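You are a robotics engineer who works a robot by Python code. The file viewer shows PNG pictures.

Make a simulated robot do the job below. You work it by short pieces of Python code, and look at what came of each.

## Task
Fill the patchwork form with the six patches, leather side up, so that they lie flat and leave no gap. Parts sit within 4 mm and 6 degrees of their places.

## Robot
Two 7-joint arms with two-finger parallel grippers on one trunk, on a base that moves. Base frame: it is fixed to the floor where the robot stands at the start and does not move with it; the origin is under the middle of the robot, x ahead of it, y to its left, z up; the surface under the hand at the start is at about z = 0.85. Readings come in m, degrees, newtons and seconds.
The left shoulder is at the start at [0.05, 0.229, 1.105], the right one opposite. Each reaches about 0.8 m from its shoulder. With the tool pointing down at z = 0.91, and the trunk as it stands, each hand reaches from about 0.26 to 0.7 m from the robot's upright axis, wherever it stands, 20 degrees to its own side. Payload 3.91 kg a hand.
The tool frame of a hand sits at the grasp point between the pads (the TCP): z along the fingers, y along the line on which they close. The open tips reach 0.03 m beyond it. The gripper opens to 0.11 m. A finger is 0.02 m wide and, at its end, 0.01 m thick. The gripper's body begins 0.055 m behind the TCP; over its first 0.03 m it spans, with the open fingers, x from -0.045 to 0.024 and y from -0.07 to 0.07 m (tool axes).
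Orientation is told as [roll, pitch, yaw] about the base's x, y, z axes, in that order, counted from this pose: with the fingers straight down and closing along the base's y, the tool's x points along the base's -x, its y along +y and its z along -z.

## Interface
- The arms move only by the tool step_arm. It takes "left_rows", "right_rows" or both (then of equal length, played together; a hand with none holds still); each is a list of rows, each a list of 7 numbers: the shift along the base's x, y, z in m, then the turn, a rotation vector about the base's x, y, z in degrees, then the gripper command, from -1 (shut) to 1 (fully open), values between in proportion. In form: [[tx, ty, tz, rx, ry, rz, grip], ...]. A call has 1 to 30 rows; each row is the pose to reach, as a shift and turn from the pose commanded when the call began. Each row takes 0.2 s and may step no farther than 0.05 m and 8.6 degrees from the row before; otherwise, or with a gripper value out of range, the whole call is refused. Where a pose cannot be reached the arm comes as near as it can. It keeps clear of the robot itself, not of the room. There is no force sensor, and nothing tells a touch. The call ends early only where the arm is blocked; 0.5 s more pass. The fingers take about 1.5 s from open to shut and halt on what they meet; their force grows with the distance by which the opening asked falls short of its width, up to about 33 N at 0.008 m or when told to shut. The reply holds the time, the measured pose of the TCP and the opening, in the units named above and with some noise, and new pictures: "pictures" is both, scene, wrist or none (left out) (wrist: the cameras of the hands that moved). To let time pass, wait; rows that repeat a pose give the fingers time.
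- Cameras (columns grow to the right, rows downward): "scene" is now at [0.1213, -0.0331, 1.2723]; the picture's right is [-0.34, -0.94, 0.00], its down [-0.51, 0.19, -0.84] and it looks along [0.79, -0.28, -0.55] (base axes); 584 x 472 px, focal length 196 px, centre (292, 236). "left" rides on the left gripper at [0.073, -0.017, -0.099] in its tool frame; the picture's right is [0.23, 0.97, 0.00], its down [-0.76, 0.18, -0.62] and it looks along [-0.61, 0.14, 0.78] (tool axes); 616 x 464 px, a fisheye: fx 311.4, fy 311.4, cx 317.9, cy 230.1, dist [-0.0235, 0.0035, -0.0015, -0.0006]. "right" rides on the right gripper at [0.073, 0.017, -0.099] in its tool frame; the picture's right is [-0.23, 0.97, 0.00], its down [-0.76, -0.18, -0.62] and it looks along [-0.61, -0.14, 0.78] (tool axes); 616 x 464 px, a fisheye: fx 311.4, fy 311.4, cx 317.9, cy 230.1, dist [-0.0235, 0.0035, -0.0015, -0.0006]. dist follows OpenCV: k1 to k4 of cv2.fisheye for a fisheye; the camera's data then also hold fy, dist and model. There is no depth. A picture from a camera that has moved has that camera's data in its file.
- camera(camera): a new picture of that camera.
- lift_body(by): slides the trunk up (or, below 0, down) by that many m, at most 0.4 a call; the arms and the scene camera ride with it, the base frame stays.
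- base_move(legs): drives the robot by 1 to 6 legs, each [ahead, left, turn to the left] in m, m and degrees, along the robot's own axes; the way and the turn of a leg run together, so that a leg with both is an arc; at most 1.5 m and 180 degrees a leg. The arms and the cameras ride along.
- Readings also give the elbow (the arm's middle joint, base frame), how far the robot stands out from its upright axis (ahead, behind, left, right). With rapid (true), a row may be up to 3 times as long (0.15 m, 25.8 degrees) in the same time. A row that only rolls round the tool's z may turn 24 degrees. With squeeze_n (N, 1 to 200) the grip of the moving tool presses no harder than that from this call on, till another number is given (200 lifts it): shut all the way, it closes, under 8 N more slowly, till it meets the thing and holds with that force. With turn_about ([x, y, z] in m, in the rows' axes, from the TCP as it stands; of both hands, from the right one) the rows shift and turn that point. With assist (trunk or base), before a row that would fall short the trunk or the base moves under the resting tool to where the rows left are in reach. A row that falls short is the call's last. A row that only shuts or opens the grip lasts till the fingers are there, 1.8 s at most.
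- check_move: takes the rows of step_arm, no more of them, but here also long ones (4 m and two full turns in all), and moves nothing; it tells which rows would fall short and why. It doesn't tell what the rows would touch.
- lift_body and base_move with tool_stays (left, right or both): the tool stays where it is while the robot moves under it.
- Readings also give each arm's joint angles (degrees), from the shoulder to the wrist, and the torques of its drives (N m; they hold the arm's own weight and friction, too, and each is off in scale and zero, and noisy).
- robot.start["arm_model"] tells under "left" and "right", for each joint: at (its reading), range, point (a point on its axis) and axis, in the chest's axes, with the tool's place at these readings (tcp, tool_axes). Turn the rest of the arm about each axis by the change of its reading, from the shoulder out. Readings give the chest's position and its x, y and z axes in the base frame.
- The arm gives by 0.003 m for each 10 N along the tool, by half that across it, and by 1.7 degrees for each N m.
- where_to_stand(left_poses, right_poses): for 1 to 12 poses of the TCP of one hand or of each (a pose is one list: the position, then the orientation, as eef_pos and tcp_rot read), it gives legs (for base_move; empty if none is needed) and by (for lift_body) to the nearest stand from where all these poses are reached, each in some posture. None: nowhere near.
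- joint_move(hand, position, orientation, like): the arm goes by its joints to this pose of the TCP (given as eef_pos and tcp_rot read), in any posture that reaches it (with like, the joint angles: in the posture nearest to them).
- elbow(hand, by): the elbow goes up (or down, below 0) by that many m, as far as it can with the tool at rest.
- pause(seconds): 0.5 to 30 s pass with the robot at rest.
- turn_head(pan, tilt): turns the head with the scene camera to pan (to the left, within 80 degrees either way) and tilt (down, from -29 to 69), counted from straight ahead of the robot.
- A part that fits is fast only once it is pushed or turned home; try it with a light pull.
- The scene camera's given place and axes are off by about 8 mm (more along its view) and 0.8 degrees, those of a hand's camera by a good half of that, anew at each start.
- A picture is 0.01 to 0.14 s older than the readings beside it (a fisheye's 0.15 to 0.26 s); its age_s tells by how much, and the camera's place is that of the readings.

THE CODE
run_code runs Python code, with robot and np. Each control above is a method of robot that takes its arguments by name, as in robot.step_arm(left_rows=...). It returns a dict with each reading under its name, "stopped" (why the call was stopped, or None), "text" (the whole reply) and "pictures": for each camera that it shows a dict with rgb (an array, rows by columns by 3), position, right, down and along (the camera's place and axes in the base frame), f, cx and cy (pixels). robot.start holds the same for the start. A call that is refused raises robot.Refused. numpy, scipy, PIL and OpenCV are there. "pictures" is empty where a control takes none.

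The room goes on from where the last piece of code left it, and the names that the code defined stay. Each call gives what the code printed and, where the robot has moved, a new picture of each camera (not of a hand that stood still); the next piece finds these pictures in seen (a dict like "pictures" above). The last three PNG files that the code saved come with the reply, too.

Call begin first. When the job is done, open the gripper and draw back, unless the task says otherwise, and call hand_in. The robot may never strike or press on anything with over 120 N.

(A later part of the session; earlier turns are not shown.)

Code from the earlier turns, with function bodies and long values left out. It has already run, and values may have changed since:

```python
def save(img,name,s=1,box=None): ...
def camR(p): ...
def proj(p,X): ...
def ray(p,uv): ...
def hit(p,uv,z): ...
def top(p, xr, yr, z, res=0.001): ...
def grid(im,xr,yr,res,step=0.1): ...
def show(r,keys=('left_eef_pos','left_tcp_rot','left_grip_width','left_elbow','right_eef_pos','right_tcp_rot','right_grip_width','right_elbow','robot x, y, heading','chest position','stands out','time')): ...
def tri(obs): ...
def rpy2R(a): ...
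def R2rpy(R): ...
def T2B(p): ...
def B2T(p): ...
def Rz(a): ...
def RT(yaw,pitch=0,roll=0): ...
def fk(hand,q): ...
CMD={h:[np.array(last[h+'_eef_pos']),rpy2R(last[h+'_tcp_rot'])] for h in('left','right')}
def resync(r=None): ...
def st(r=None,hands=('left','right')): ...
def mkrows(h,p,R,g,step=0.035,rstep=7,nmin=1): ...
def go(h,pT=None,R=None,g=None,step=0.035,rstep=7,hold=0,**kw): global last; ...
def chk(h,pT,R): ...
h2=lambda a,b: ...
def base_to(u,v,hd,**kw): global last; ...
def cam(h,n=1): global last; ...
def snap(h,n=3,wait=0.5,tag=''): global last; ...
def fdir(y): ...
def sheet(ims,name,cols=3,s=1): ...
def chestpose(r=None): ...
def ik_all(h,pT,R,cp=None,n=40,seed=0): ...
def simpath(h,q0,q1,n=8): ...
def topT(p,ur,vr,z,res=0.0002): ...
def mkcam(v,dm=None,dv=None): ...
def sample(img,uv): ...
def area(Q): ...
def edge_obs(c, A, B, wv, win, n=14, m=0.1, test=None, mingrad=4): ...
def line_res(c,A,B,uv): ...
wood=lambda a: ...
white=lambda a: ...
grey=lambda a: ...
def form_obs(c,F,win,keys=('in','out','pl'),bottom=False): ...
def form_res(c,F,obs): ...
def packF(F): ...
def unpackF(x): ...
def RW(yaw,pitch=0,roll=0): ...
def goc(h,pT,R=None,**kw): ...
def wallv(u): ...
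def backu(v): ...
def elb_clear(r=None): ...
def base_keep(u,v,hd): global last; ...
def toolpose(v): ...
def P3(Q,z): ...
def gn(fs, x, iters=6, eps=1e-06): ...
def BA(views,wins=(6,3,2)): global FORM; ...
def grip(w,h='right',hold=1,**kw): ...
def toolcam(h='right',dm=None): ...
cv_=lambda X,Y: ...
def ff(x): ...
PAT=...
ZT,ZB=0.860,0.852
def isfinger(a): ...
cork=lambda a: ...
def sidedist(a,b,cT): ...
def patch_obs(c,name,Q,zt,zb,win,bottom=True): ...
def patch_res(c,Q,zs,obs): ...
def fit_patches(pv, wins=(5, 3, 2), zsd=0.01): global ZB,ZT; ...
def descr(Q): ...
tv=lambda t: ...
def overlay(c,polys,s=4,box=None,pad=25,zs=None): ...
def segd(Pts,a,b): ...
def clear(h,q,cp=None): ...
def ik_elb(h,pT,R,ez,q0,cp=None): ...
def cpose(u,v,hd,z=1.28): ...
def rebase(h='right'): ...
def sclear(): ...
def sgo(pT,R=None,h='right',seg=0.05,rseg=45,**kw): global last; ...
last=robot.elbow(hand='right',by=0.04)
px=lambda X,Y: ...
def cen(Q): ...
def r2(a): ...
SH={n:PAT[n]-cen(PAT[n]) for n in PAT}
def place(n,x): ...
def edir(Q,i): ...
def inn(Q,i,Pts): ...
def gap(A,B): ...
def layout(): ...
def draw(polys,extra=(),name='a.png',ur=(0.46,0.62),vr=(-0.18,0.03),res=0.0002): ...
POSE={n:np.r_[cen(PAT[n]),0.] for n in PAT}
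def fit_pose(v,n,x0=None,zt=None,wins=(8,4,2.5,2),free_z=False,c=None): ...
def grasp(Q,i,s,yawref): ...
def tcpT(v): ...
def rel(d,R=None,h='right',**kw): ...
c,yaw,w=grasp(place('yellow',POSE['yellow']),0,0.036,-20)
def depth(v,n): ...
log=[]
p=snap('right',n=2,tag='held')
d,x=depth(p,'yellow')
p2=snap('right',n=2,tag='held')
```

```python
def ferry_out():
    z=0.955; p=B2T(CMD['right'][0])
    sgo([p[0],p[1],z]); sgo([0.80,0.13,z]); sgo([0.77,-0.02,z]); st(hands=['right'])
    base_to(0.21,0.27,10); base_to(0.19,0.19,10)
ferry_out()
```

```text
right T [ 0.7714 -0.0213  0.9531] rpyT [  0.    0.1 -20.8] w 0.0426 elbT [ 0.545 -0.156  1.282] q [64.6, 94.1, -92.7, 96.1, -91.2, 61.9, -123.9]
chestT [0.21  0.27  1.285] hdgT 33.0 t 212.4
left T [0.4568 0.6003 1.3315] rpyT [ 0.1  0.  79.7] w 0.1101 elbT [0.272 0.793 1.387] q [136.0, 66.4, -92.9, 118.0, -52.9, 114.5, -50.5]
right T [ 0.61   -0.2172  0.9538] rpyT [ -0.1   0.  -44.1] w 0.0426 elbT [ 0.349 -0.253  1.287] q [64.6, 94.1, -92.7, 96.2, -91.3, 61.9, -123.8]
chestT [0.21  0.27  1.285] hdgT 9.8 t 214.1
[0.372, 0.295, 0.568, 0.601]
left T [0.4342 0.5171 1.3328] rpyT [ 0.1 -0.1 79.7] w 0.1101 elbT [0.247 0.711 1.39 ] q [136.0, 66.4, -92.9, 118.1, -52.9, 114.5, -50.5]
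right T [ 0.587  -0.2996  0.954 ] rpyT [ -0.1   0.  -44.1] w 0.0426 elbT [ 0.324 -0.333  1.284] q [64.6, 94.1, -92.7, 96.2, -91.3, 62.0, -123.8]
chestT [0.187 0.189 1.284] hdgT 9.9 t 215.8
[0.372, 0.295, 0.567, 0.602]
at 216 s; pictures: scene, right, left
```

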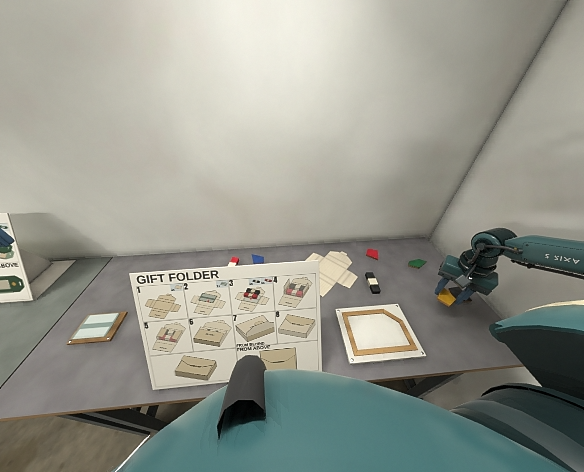

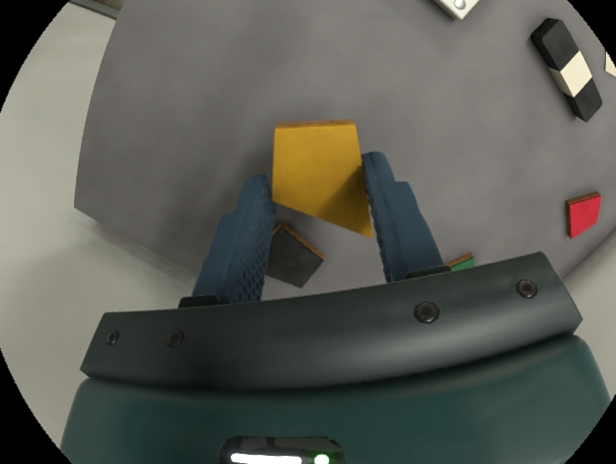

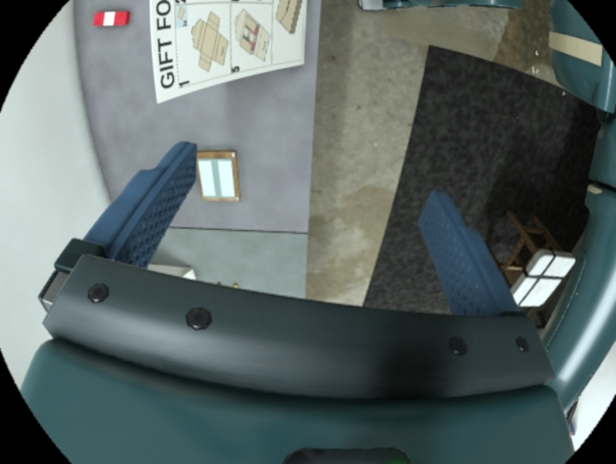

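```python
def trim(p=None):
    p=p or snap('right',n=1,tag='trim'); c=mkcam(p); CMD['right']=[c['t'].copy(),c['Rt'].copy()]; return p
def inhand(v,n,x):
    c=mkcam(v); return (P3(place(n,x),x[3])-c['t'])@c['Rt']
def from_hand(v,n,H):
    c=mkcam(v); Q=B2T(H@c['Rt'].T+c['t']); a=edir(Q[:,:2],0)-edir(SH[n],0); return np.r_[cen(Q[:,:2]),a,Q[:,2].mean()]
HY=inhand(p,'yellow',x)
def stage(n,H,uv,yaw,zg):
    sgo([*uv,0.95],RT(yaw)); sgo([*uv,0.895]); p=trim(); xx,i=fit_pose(p,n,from_hand(p,n,H)[:3],from_hand(p,n,H)[3],free_z=True); print('in hand depth',tcpT(p)[2]-xx[3],i)
    go('right',[*uv,zg-0.0003],RT(yaw),step=0.005); p=snap('right',n=1,tag='set'); print(tcpT(p)); w=p['w']
    grip(w+0.02); rel([0,0,0.02],step=0.01); p=snap('right',tag='st_'+n); x0=from_hand(p,n,H); x,i=fit_pose(p,n,x0[:3],free_z=True); print(x,i); POSE[n]=fit_pose(p,n,x[:3])[0][:3]
    sgo([*uv,0.955]); st(hands=['right'])
    return p
p=stage('yellow',HY,(0.52,-0.27),-60,0.8830)
save(overlay(mkcam(p),[(place('yellow',POSE['yellow']),ZT)],pad=70,s=3),'a.png')
```

```text
in hand depth 0.023461544050099814 {'n': [(0, 3), (1, 10), (2, 10), (3, 12)], 'med': 0.24, 'sd': [0.05, 0.15, 3.77, 0.24]}
[ 0.51964235 -0.2706612   0.88207273]
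[ 0.52124694 -0.26566422 -0.68020109  0.85858129] {'n': [(0, 18), (1, 10), (2, 11), (3, 18)], 'med': 0.16, 'sd': [0.05, 0.11, 1.79, 0.17]}
right T [ 0.5202 -0.27    0.9533] rpyT [ -0.3   0.3 -60.1] w 0.0625 elbT [ 0.275 -0.338  1.306] q [59.6, 104.1, -93.1, 112.6, -96.1, 57.3, -100.2]
chestT [0.188 0.188 1.281] hdgT 9.9 t 226.1
at 226 s; pictures: scene, right, a.png
```

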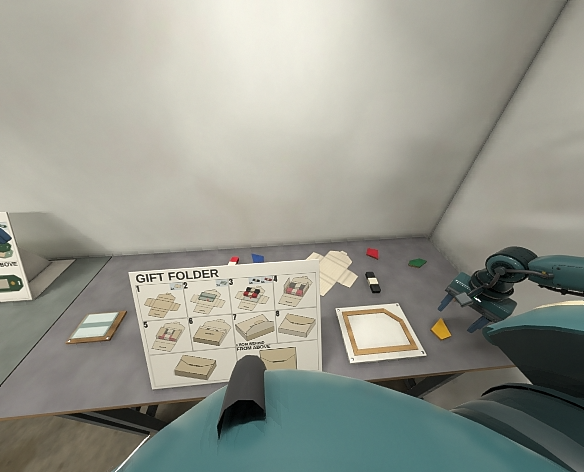

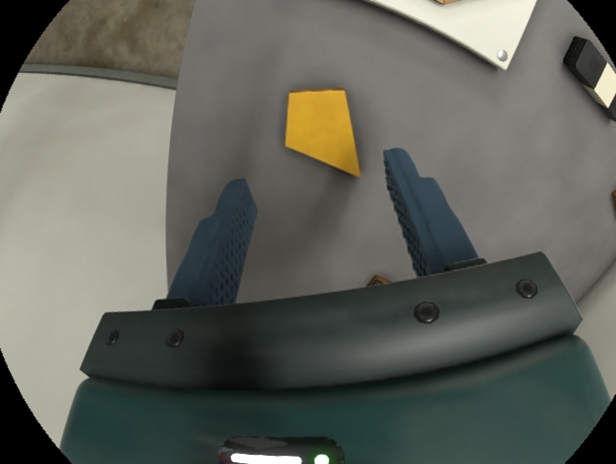

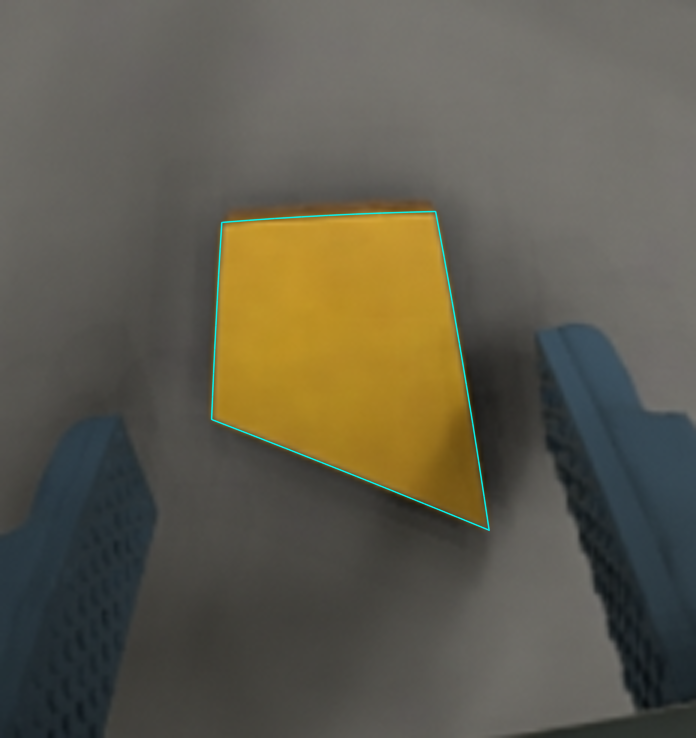

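```python
def ferry_back():
    sgo([0.587,-0.30,0.955],RT(-44)); base_to(0.21,0.27,10); base_to(0.21,0.27,33); sgo([0.80,0.13,0.955]); print(sclear())
def hover(n,i,s,yawref,extra=0.022,z=0.895):
    c,yaw,w=grasp(place(n,POSE[n]),i,s,yawref); print(c,yaw,w)
    sgo([*c,0.935],RT(yaw),g=min(1,(w+extra)/0.055-1)); p=trim(snap('right',tag='pk_'+n)); x,i_=fit_pose(p,n); print(x-np.r_[POSE[n],ZT],i_); POSE[n]=x[:3]
    c,yaw,w=grasp(place(n,POSE[n]),i,s,yawref); sgo([*c,z],RT(yaw)); p=trim(snap('right',tag='pk_'+n)); x,i_=fit_pose(p,n,free_z=True); print(x,i_,tcpT(p)); st(hands=['right']); print('sign',sclear())
    save(overlay(mkcam(p),[(place(n,x),x[3])],pad=70,s=3),'a.png'); return p,x
ferry_back(); sgo([0.84,0.25,0.95],RT(5)); p,x=hover('blue',0,0.033,10)
```

```text
left T [0.4575 0.5969 1.3317] rpyT [ 0.   0.  79.7] w 0.1101 elbT [0.275 0.792 1.385] q [136.3, 66.1, -92.7, 117.5, -52.6, 114.9, -50.5]
right T [ 0.6103 -0.2199  0.9544] rpyT [  0.2   0.  -44.1] w 0.0625 elbT [ 0.349 -0.255  1.286] q [60.8, 94.7, -88.6, 96.4, -90.6, 62.2, -124.3]
chestT [0.211 0.27  1.282] hdgT 9.6 t 229.7
[0.371, 0.295, 0.567, 0.603]
left T [0.3079 0.6728 1.3322] rpyT [  0.    0.  102.8] w 0.1101 elbT [0.061 0.78  1.384] q [136.3, 66.1, -92.7, 117.6, -52.6, 114.9, -50.5]
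right T [ 0.7704 -0.02    0.9544] rpyT [  0.2   0.1 -21. ] w 0.0625 elbT [ 0.539 -0.156  1.285] q [60.8, 94.7, -88.6, 96.4, -90.6, 62.3, -124.3]
chestT [0.21  0.272 1.281] hdgT 33.1 t 231.7
[0.371, 0.295, 0.567, 0.603]
0.08375672823265926
[0.87445995 0.28456363] 12.186895010038626 0.046025889804612856
elbow up 0.06
[-6.01571610e-04  2.64394969e-04 -8.84104479e-04 -7.84205978e-09] {'n': [(0, 18), (1, 13), (2, 10), (3, 18)], 'med': 0.28, 'sd': [0.06, 0.04, 2.08, 0.0]}
elbow up 0.061
[ 8.70005240e-01  2.87011865e-01 -5.78863263e-04  8.59368769e-01] {'n': [(0, 18), (1, 13), (2, 10), (3, 18)], 'med': 0.22, 'sd': [0.11, 0.03, 1.79, 0.16]} [0.87616269 0.28488162 0.89595311]
right T [0.8769 0.2845 0.8956] rpyT [ 0.   0.  12.2] w 0.0674 elbT [0.686 0.108 1.232] q [81.8, 35.9, -118.6, 52.5, -73.9, 59.7, -145.3]
chestT [0.21  0.272 1.279] hdgT 33.1 t 244.8
sign 0.060779069059091265
at 245 s; pictures: scene, right, left, a.png
```

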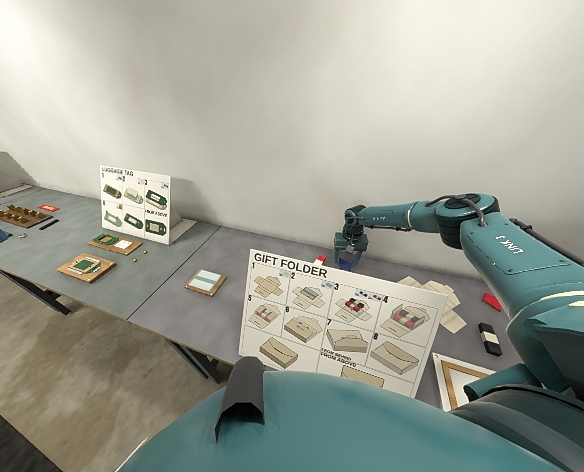

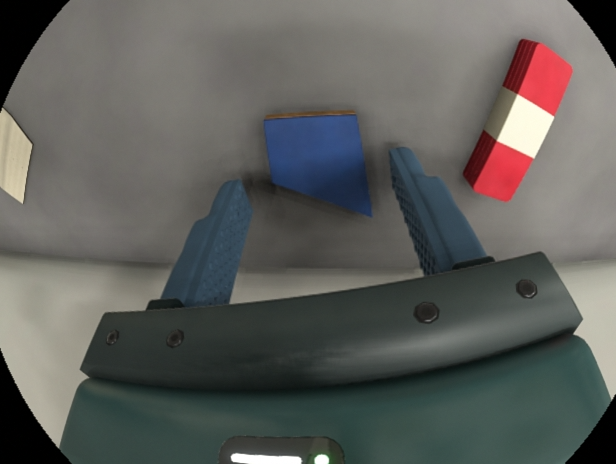

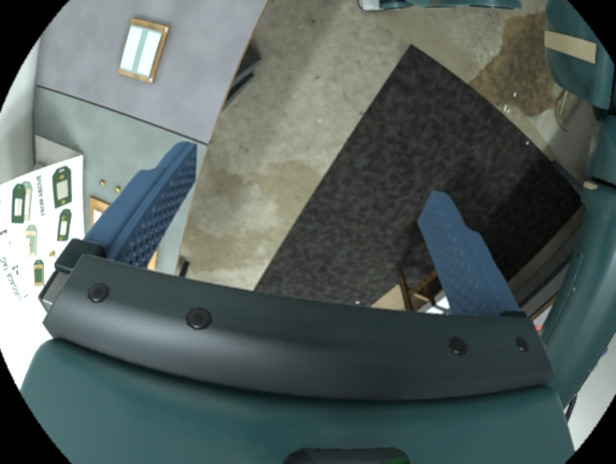

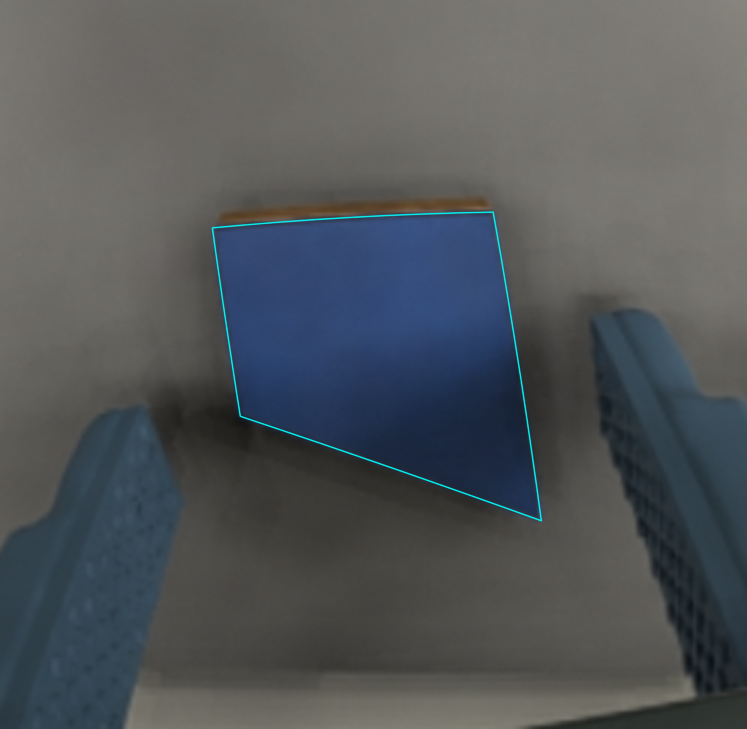

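```python
def take(n,i,s,yawref,x,dep=0.0235,sq=10):
    c,yaw,w=grasp(place(n,x),i,s,yawref)
    go('right',[*c,x[3]+dep],RT(yaw),step=0.005); p=snap('right',n=2,tag='pk_'+n); xx,_=fit_pose(p,n,x[:3],free_z=True); d=tcpT(p)[2]-xx[3]; print('depth',d)
    if abs(d-dep)>0.0003:
        rel([0,0,dep-d]); p=snap('right',n=2,tag='pk_'+n); xx,_=fit_pose(p,n,x[:3],free_z=True); print('depth',tcpT(p)[2]-xx[3])
    go('right',g=-1,hold=2,squeeze_n=sq); p=snap('right',tag='held'); xx,i_=fit_pose(p,n,xx[:3],xx[3],free_z=True); H=inhand(p,n,xx); zg=tcpT(p)[2]
    print('width',p['w'],'expected',round(w,4),'depth',zg-xx[3],i_)
    rel([0,0,0.025],step=0.01); p2=snap('right',tag='held'); x0=from_hand(p2,n,H); x2,i_=fit_pose(p2,n,x0[:3],x0[3],free_z=True); print('after lift',p2['w'],((x2-x0)*1000).round(2),i_)
    sheet([p['rgb'][70:300,190:460],p2['rgb'][70:300,190:460]],'a.png',2,3)
    return H,zg,p,p2
HB,zg,_,_=take('blue',0,0.033,10,x)
```

```text
depth 0.023627513142422507
width 0.0454 expected 0.046 depth 0.023827841553127005 {'n': [(0, 8), (1, 13), (2, 6), (3, 18)], 'med': 0.29, 'sd': [0.14, 0.04, 1.83, 0.18]}
after lift 0.0454 [-0.03 -0.   -0.34 -0.08] {'n': [(0, 8), (1, 13), (2, 6), (3, 18)], 'med': 0.29, 'sd': [0.14, 0.04, 1.82, 0.18]}
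at 252 s; pictures: scene, right, a.png
```

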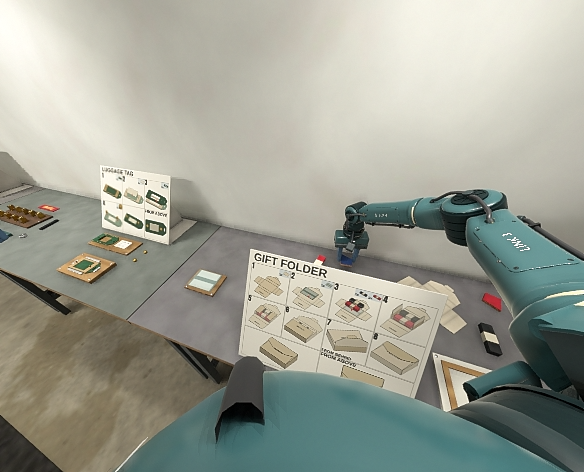

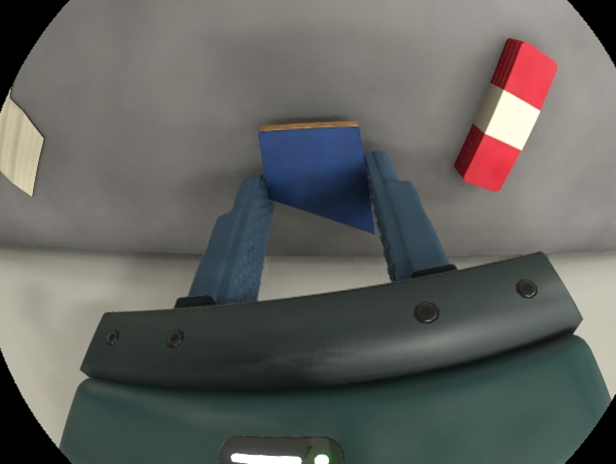

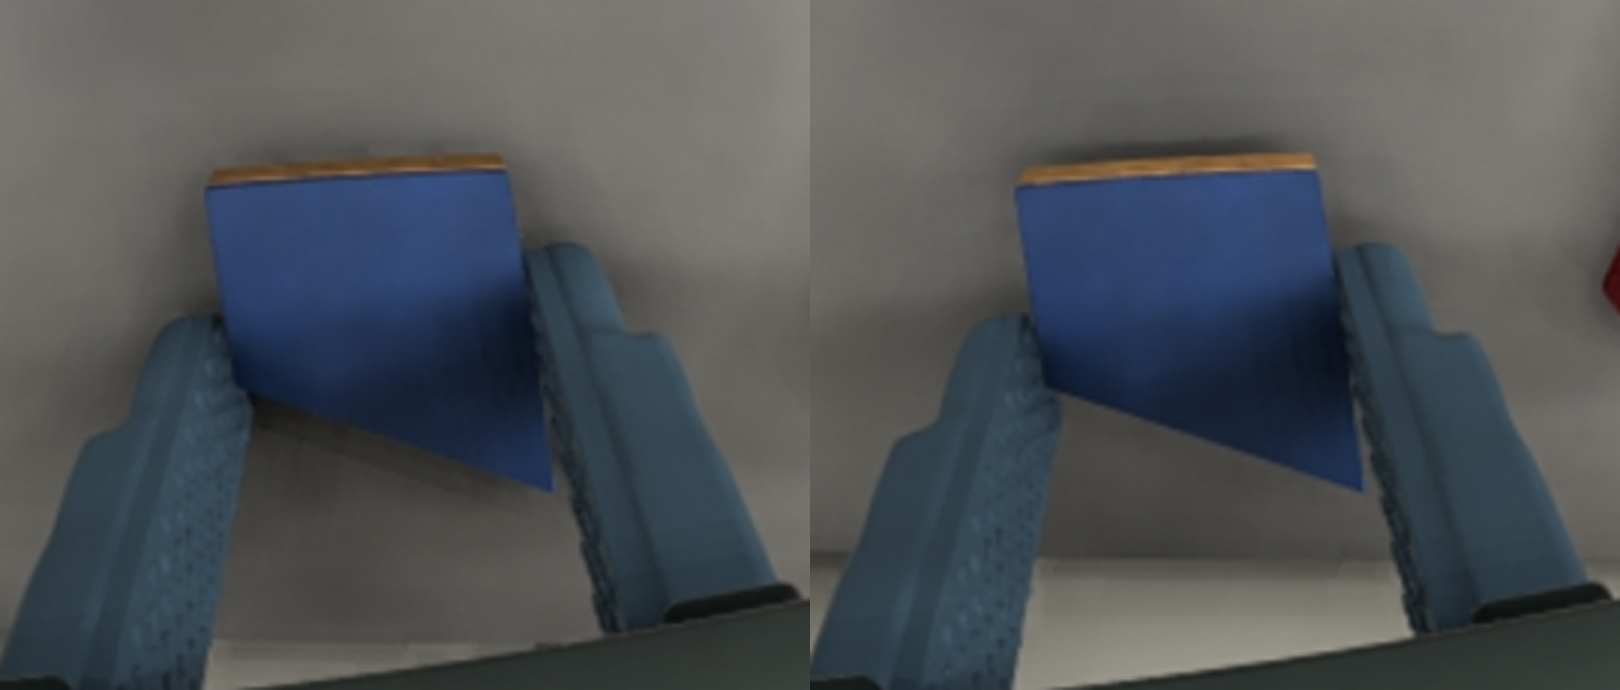

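```python
sgo([0.86,0.27,0.94]); sgo([0.83,0.22,0.955],RT(-21)); ferry_out(); print(zg)
p=stage('blue',HB,(0.70,-0.255),-60,0.8592+0.0236)
save(overlay(mkcam(p),[(place('blue',POSE['blue']),ZT)],pad=70,s=3),'a.png')
```

```text
right T [ 0.7703 -0.0215  0.9546] rpyT [ -0.1   0.  -21. ] w 0.0454 elbT [ 0.536 -0.156  1.271] q [95.8, 95.5, -120.8, 96.3, -93.6, 65.3, -124.4]
chestT [0.21  0.272 1.282] hdgT 33.1 t 260.9
left T [0.4595 0.6007 1.3314] rpyT [ 0.2  0.1 79.9] w 0.1101 elbT [0.275 0.795 1.385] q [136.2, 66.2, -92.8, 117.7, -52.7, 114.8, -50.5]
right T [ 0.6135 -0.2174  0.9536] rpyT [  0.   0. -44.] w 0.0454 elbT [ 0.343 -0.253  1.269] q [95.8, 95.4, -120.9, 96.3, -93.6, 65.3, -124.3]
chestT [0.211 0.271 1.282] hdgT 9.9 t 262.9
[0.37, 0.295, 0.568, 0.603]
left T [0.435  0.5182 1.3327] rpyT [ 0.1  0.  79.9] w 0.1101 elbT [0.248 0.714 1.387] q [136.2, 66.2, -92.8, 117.7, -52.7, 114.7, -50.5]
right T [ 0.5911 -0.3004  0.9549] rpyT [ -0.    0.1 -44. ] w 0.0454 elbT [ 0.32  -0.335  1.272] q [95.8, 95.4, -120.9, 96.3, -93.6, 65.3, -124.3]
chestT [0.191 0.189 1.282] hdgT 9.6 t 264.6
[0.37, 0.295, 0.567, 0.604]
0.8829770574092674
in hand depth 0.023760642929025133 {'n': [(0, 7), (1, 13), (2, 6), (3, 18)], 'med': 0.38, 'sd': [0.07, 0.14, 1.91, 0.19]}
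[ 0.69920789 -0.25518736  0.88381842]
[ 0.7005282  -0.250251    5.02361875  0.85948503] {'n': [(0, 18), (1, 13), (2, 10), (3, 18)], 'med': 0.2, 'sd': [0.06, 0.11, 1.82, 0.17]}
right T [ 0.6991 -0.2552  0.9524] rpyT [  0.    0.3 -60. ] w 0.0652 elbT [ 0.434 -0.295  1.277] q [89.7, 73.3, -117.1, 77.7, -83.6, 63.4, -107.2]
chestT [0.189 0.189 1.286] hdgT 9.6 t 275.9
at 276 s; pictures: scene, right, left, a.png
```

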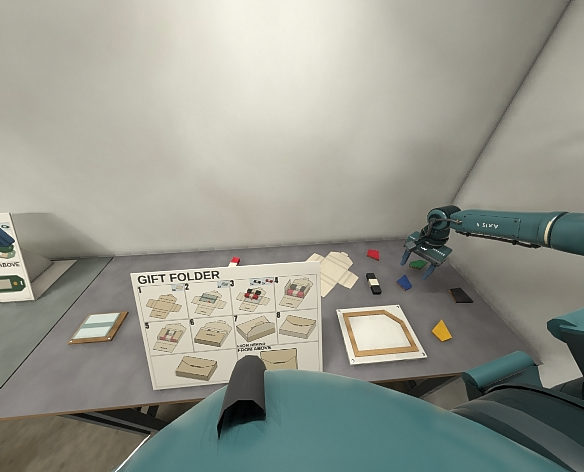

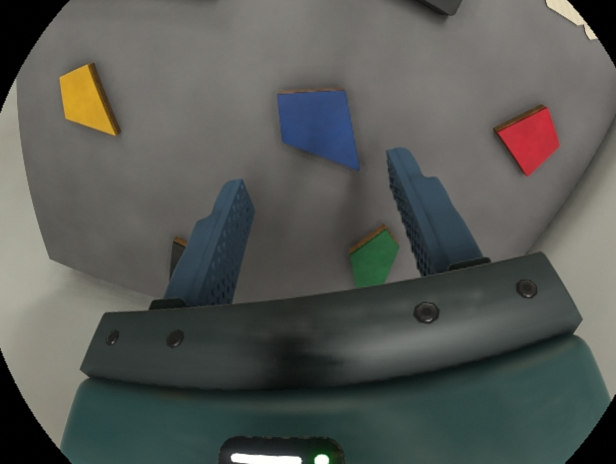

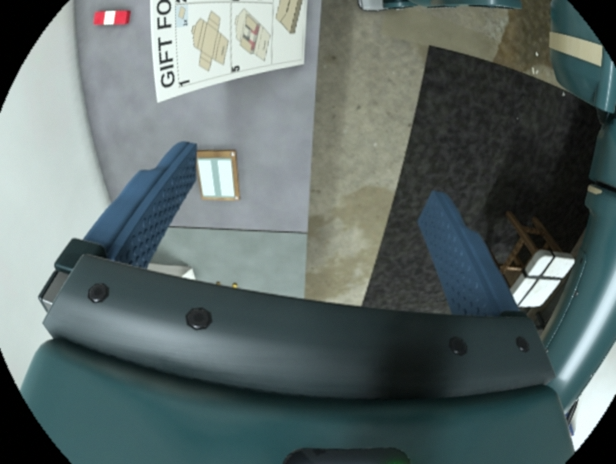

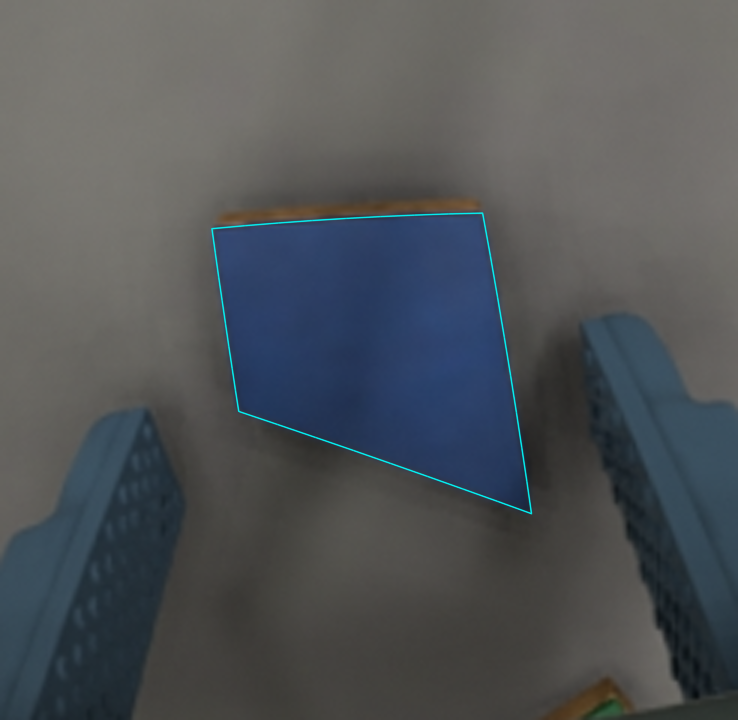

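```python
ferry_back(); sgo([0.80,0.20,0.955],RT(-100)); sgo([0.78,0.26,0.95],RT(-176)); st(hands=['right']); print(sclear())
p,x=hover('brown',3,0.032,-176)
```

```text
left T [0.4536 0.5989 1.3325] rpyT [ 0.2  0.  79.9] w 0.1101 elbT [0.268 0.793 1.387] q [136.3, 66.1, -92.7, 117.6, -52.7, 114.8, -50.5]
right T [ 0.605  -0.2187  0.9533] rpyT [  0.2   0.1 -44.1] w 0.0652 elbT [ 0.338 -0.254  1.272] q [89.1, 95.8, -114.9, 96.8, -92.9, 64.4, -124.3]
chestT [0.206 0.27  1.281] hdgT 9.7 t 280.1
[0.369, 0.295, 0.567, 0.603]
left T [0.3068 0.6701 1.3313] rpyT [-1.000e-01  1.000e-01  1.032e+02] w 0.1101 elbT [0.06  0.778 1.384] q [136.3, 66.1, -92.7, 117.6, -52.7, 114.8, -50.5]
right T [ 0.7706 -0.0205  0.9534] rpyT [  0.1   0.2 -20.9] w 0.0652 elbT [ 0.541 -0.16   1.275] q [89.1, 95.8, -114.9, 96.8, -92.9, 64.4, -124.3]
chestT [0.212 0.272 1.282] hdgT 33.2 t 282.1
[0.369, 0.295, 0.567, 0.603]
0.08478710426694686
right T [0.7811 0.2592 0.9503] rpyT [-1.000e-01  1.000e-01 -1.761e+02] w 0.0652 elbT [0.672 0.007 1.264] q [85.3, 55.5, -110.3, 92.0, -93.9, 65.9, 67.2]
chestT [0.211 0.272 1.285] hdgT 33.2 t 293.1
0.08373053760584268
[0.74828377 0.28998283] -176.19245490853132 0.05787097582859232
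[ 1.62729724e-04  5.49357699e-04 -3.53495177e-03  4.60024485e-09] {'n': [(1, 18), (2, 11), (3, 18)], 'med': 0.36, 'sd': [0.07, 0.04, 2.0, 0.0]}
[ 0.73737879  0.28341754 -0.00100472  0.86006536] {'n': [(1, 18), (2, 11), (3, 18)], 'med': 0.23, 'sd': [0.32, 0.04, 1.89, 0.31]} [0.74970262 0.28958347 0.89554267]
right T [0.7499 0.2895 0.8951] rpyT [ 0.000e+00 -1.000e-01 -1.766e+02] w 0.0802 elbT [0.68  0.041 1.232] q [78.4, 48.8, -111.0, 90.2, -98.8, 60.6, 75.1]
chestT [0.211 0.272 1.285] hdgT 33.2 t 296.9
sign 0.04873944467225995
at 297 s; pictures: scene, right, left, a.png
```

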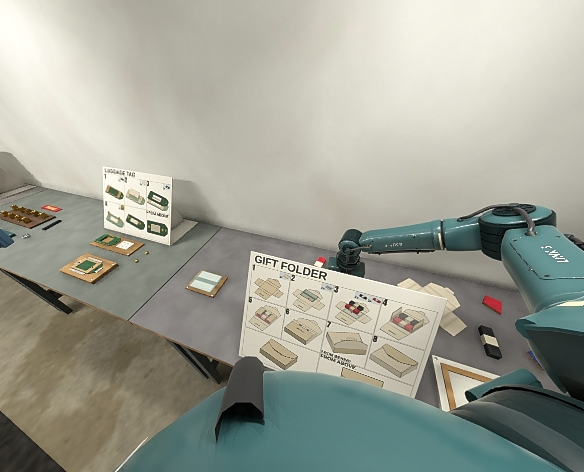

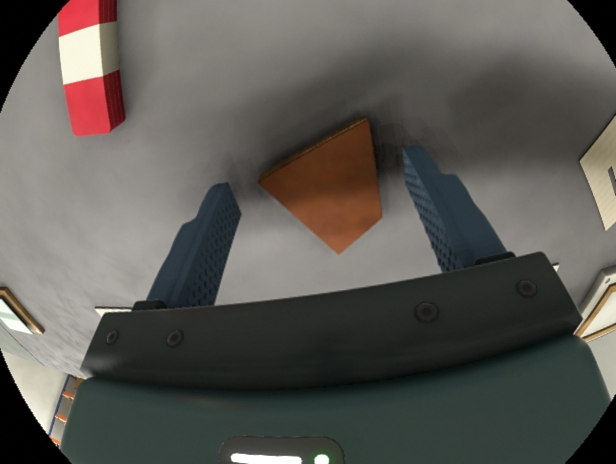

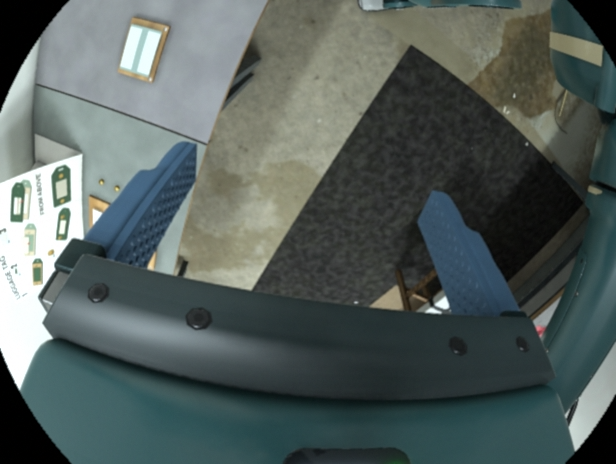

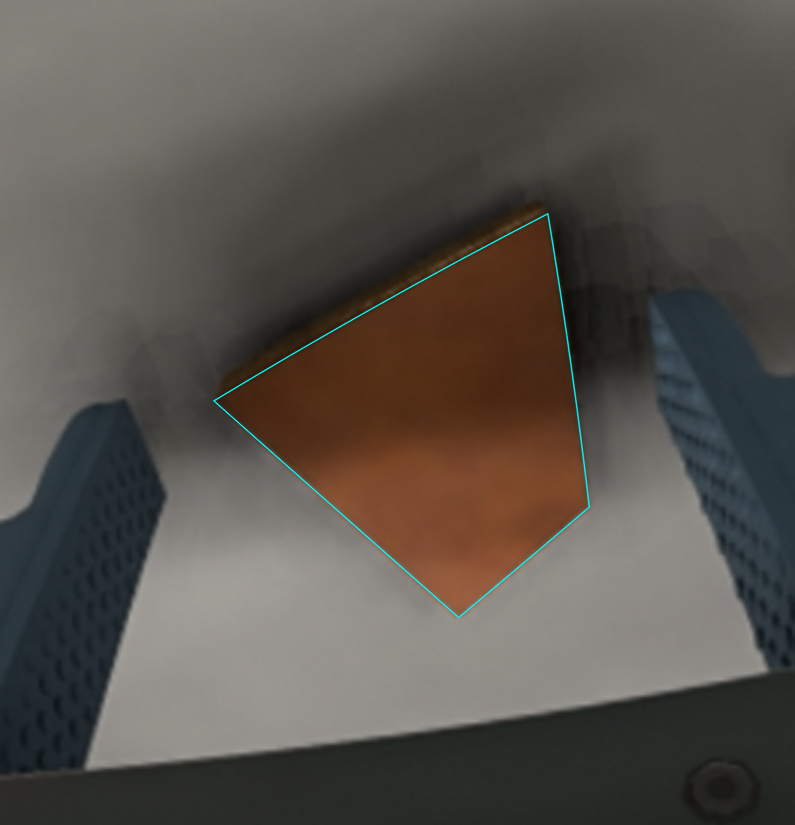

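```python
HBr,zg,_,_=take('brown',3,0.032,-176,x,dep=0.0232); print(zg,sclear())
```

```text
depth 0.02246289938737489
depth 0.023771101826050578
width 0.0571 expected 0.0579 depth 0.023439678916625906 {'n': [(1, 18), (2, 11), (3, 10)], 'med': 0.25, 'sd': [0.33, 0.04, 1.88, 0.3]}
after lift 0.0571 [-0.37 -0.03 -1.94 -0.37] {'n': [(1, 18), (2, 11), (3, 13)], 'med': 0.26, 'sd': [0.31, 0.04, 1.91, 0.28]}
0.8822477580520249 0.054116555238639286
at 306 s; pictures: scene, right, a.png
```

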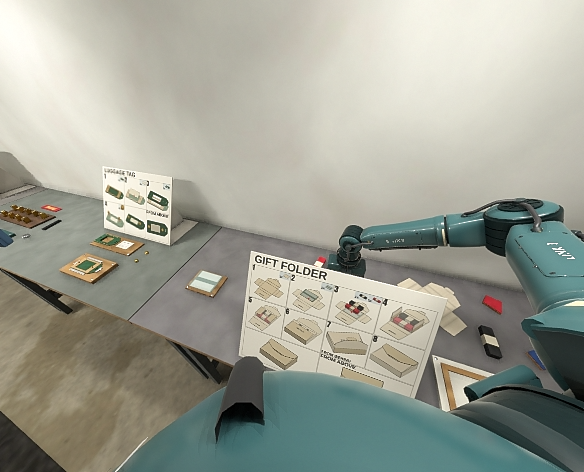

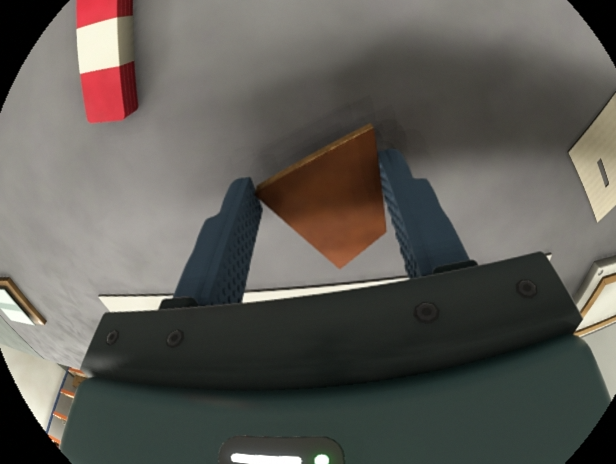

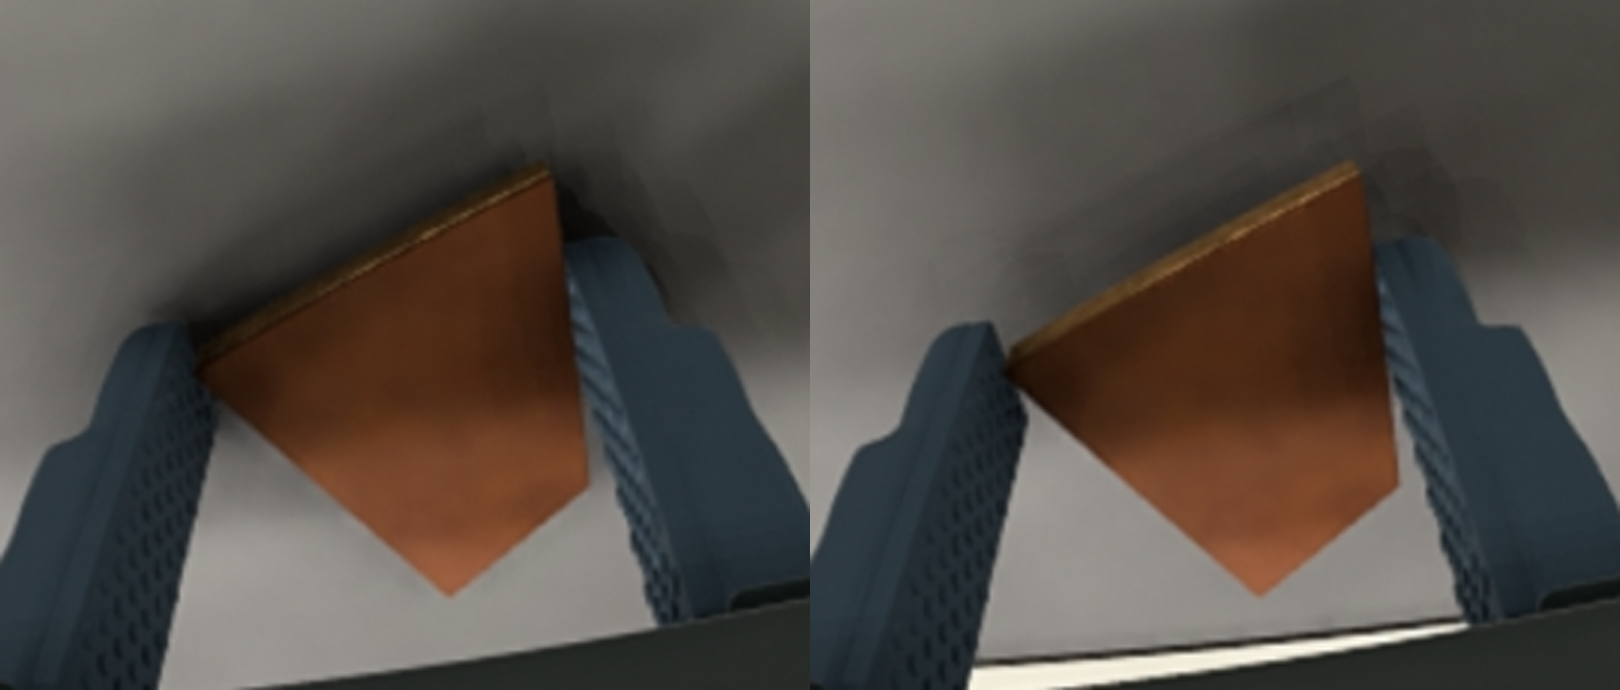

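```python
sgo([0.77,0.28,0.94]); sgo([0.79,0.22,0.955],RT(-150)); ferry_out()
p=stage('brown',HBr,(0.612,-0.28),-176,zg+0.0003)
save(overlay(mkcam(p),[(place('brown',POSE['brown']),ZT)],pad=70,s=3),'a.png')
```

```text
right T [ 0.7696 -0.0211  0.9536] rpyT [   0.     0.  -149.8] w 0.0571 elbT [ 0.536 -0.16   1.275] q [82.1, 95.9, -108.4, 97.5, -92.8, 63.8, 5.2]
chestT [0.213 0.271 1.281] hdgT 33.2 t 313.6
left T [0.4541 0.6034 1.3319] rpyT [ 0.1  0.  79.8] w 0.1101 elbT [0.268 0.797 1.385] q [136.3, 66.0, -92.7, 117.4, -52.6, 115.0, -50.5]
right T [ 0.6052 -0.2128  0.9534] rpyT [   0.     0.  -173.1] w 0.0571 elbT [ 0.339 -0.253  1.275] q [82.1, 95.9, -108.4, 97.6, -92.8, 63.8, 5.2]
chestT [0.208 0.275 1.28 ] hdgT 10.0 t 315.7
[0.405, 0.295, 0.567, 0.606]
left T [0.4375 0.5195 1.3323] rpyT [ 0.1  0.  79.8] w 0.1101 elbT [0.251 0.71  1.386] q [136.3, 66.0, -92.7, 117.4, -52.6, 115.0, -50.5]
right T [ 0.5887 -0.2978  0.9518] rpyT [   0.     0.  -173.1] w 0.0571 elbT [ 0.323 -0.334  1.276] q [82.1, 95.9, -108.4, 97.5, -92.8, 63.8, 5.3]
chestT [0.192 0.19  1.281] hdgT 9.9 t 317.4
[0.405, 0.295, 0.566, 0.607]
in hand depth 0.023846265726313653 {'n': [(1, 17), (2, 10), (3, 10)], 'med': 0.24, 'sd': [0.33, 0.04, 2.09, 0.3]}
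[ 0.61276525 -0.27953646  0.88319442]
[ 0.60069347 -0.28444842 -0.00102211  0.85886575] {'n': [(1, 18), (2, 11), (3, 18)], 'med': 0.34, 'sd': [0.32, 0.04, 1.94, 0.34]}
right T [ 0.613  -0.279   0.9549] rpyT [   0.     0.3 -176.1] w 0.0767 elbT [ 0.345 -0.329  1.272] q [79.2, 91.4, -104.5, 96.0, -92.6, 64.6, 11.3]
chestT [0.192 0.191 1.281] hdgT 9.9 t 327.4
at 327 s; pictures: scene, right, left, a.png
```

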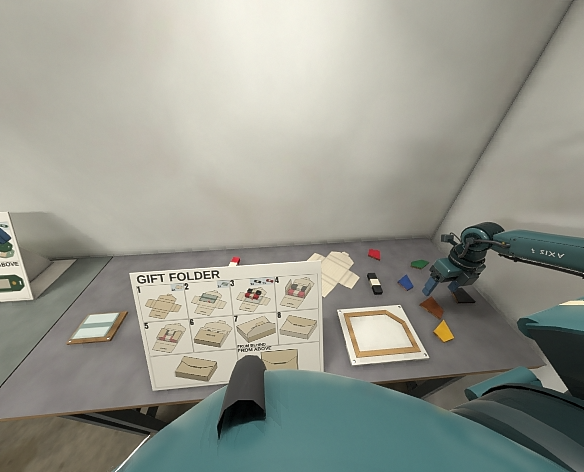

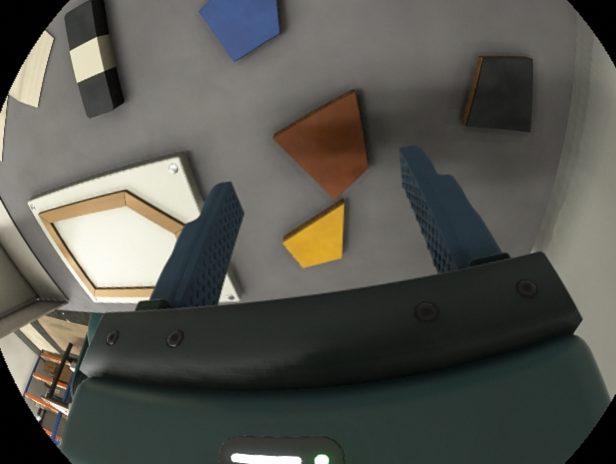

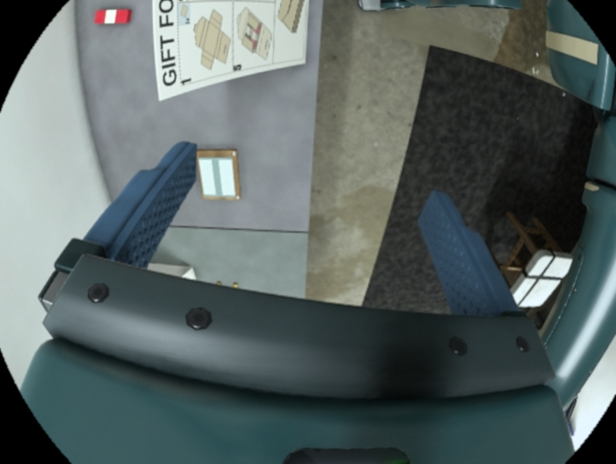

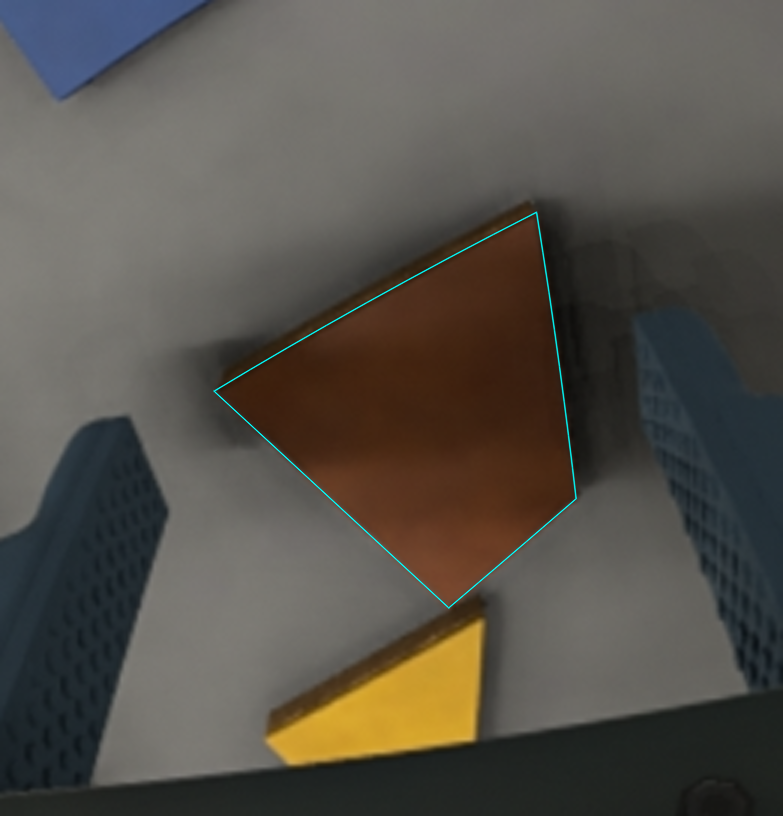

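```python
base_to(0.18,0.19,6)
for pos,yaw in (([0.585,-0.22,0.97],-180),([0.60,-0.24,0.96],-120),([0.60,-0.22,0.97],-70),([0.57,-0.23,0.97],-10),([0.60,-0.22,0.97],-250)):
    if yaw==-250: sgo(pos,RT(-130)); 
    sgo(pos,RT(yaw),g=1); snap('right',tag='stg')
sgo([0.60,-0.22,0.97],RT(-150))
sheet([v['rgb'][:320] for v in tv('stg')],'a.png',2,1.3); st(hands=['right'])
```

```text
left T [0.4484 0.4975 1.3318] rpyT [ 0.1  0.  76. ] w 0.1101 elbT [0.275 0.705 1.388] q [136.3, 66.0, -92.7, 117.4, -52.6, 115.0, -50.5]
right T [ 0.5684 -0.3093  0.9542] rpyT [-1.0e-01  2.0e-01  1.8e+02] w 0.0767 elbT [ 0.299 -0.343  1.276] q [79.1, 91.4, -104.6, 96.0, -92.5, 64.6, 11.2]
chestT [0.182 0.187 1.281] hdgT 6.2 t 328.9
[0.431, 0.295, 0.567, 0.593]
right T [ 0.5995 -0.2197  0.9701] rpyT [-1.000e-01 -3.000e-01 -1.501e+02] w 0.1101 elbT [ 0.343 -0.332  1.262] q [63.4, 82.8, -84.0, 103.0, -98.0, 71.2, -2.6]
chestT [0.182 0.187 1.286] hdgT 6.1 t 358.1
at 358 s; pictures: scene, right, left, a.png
```

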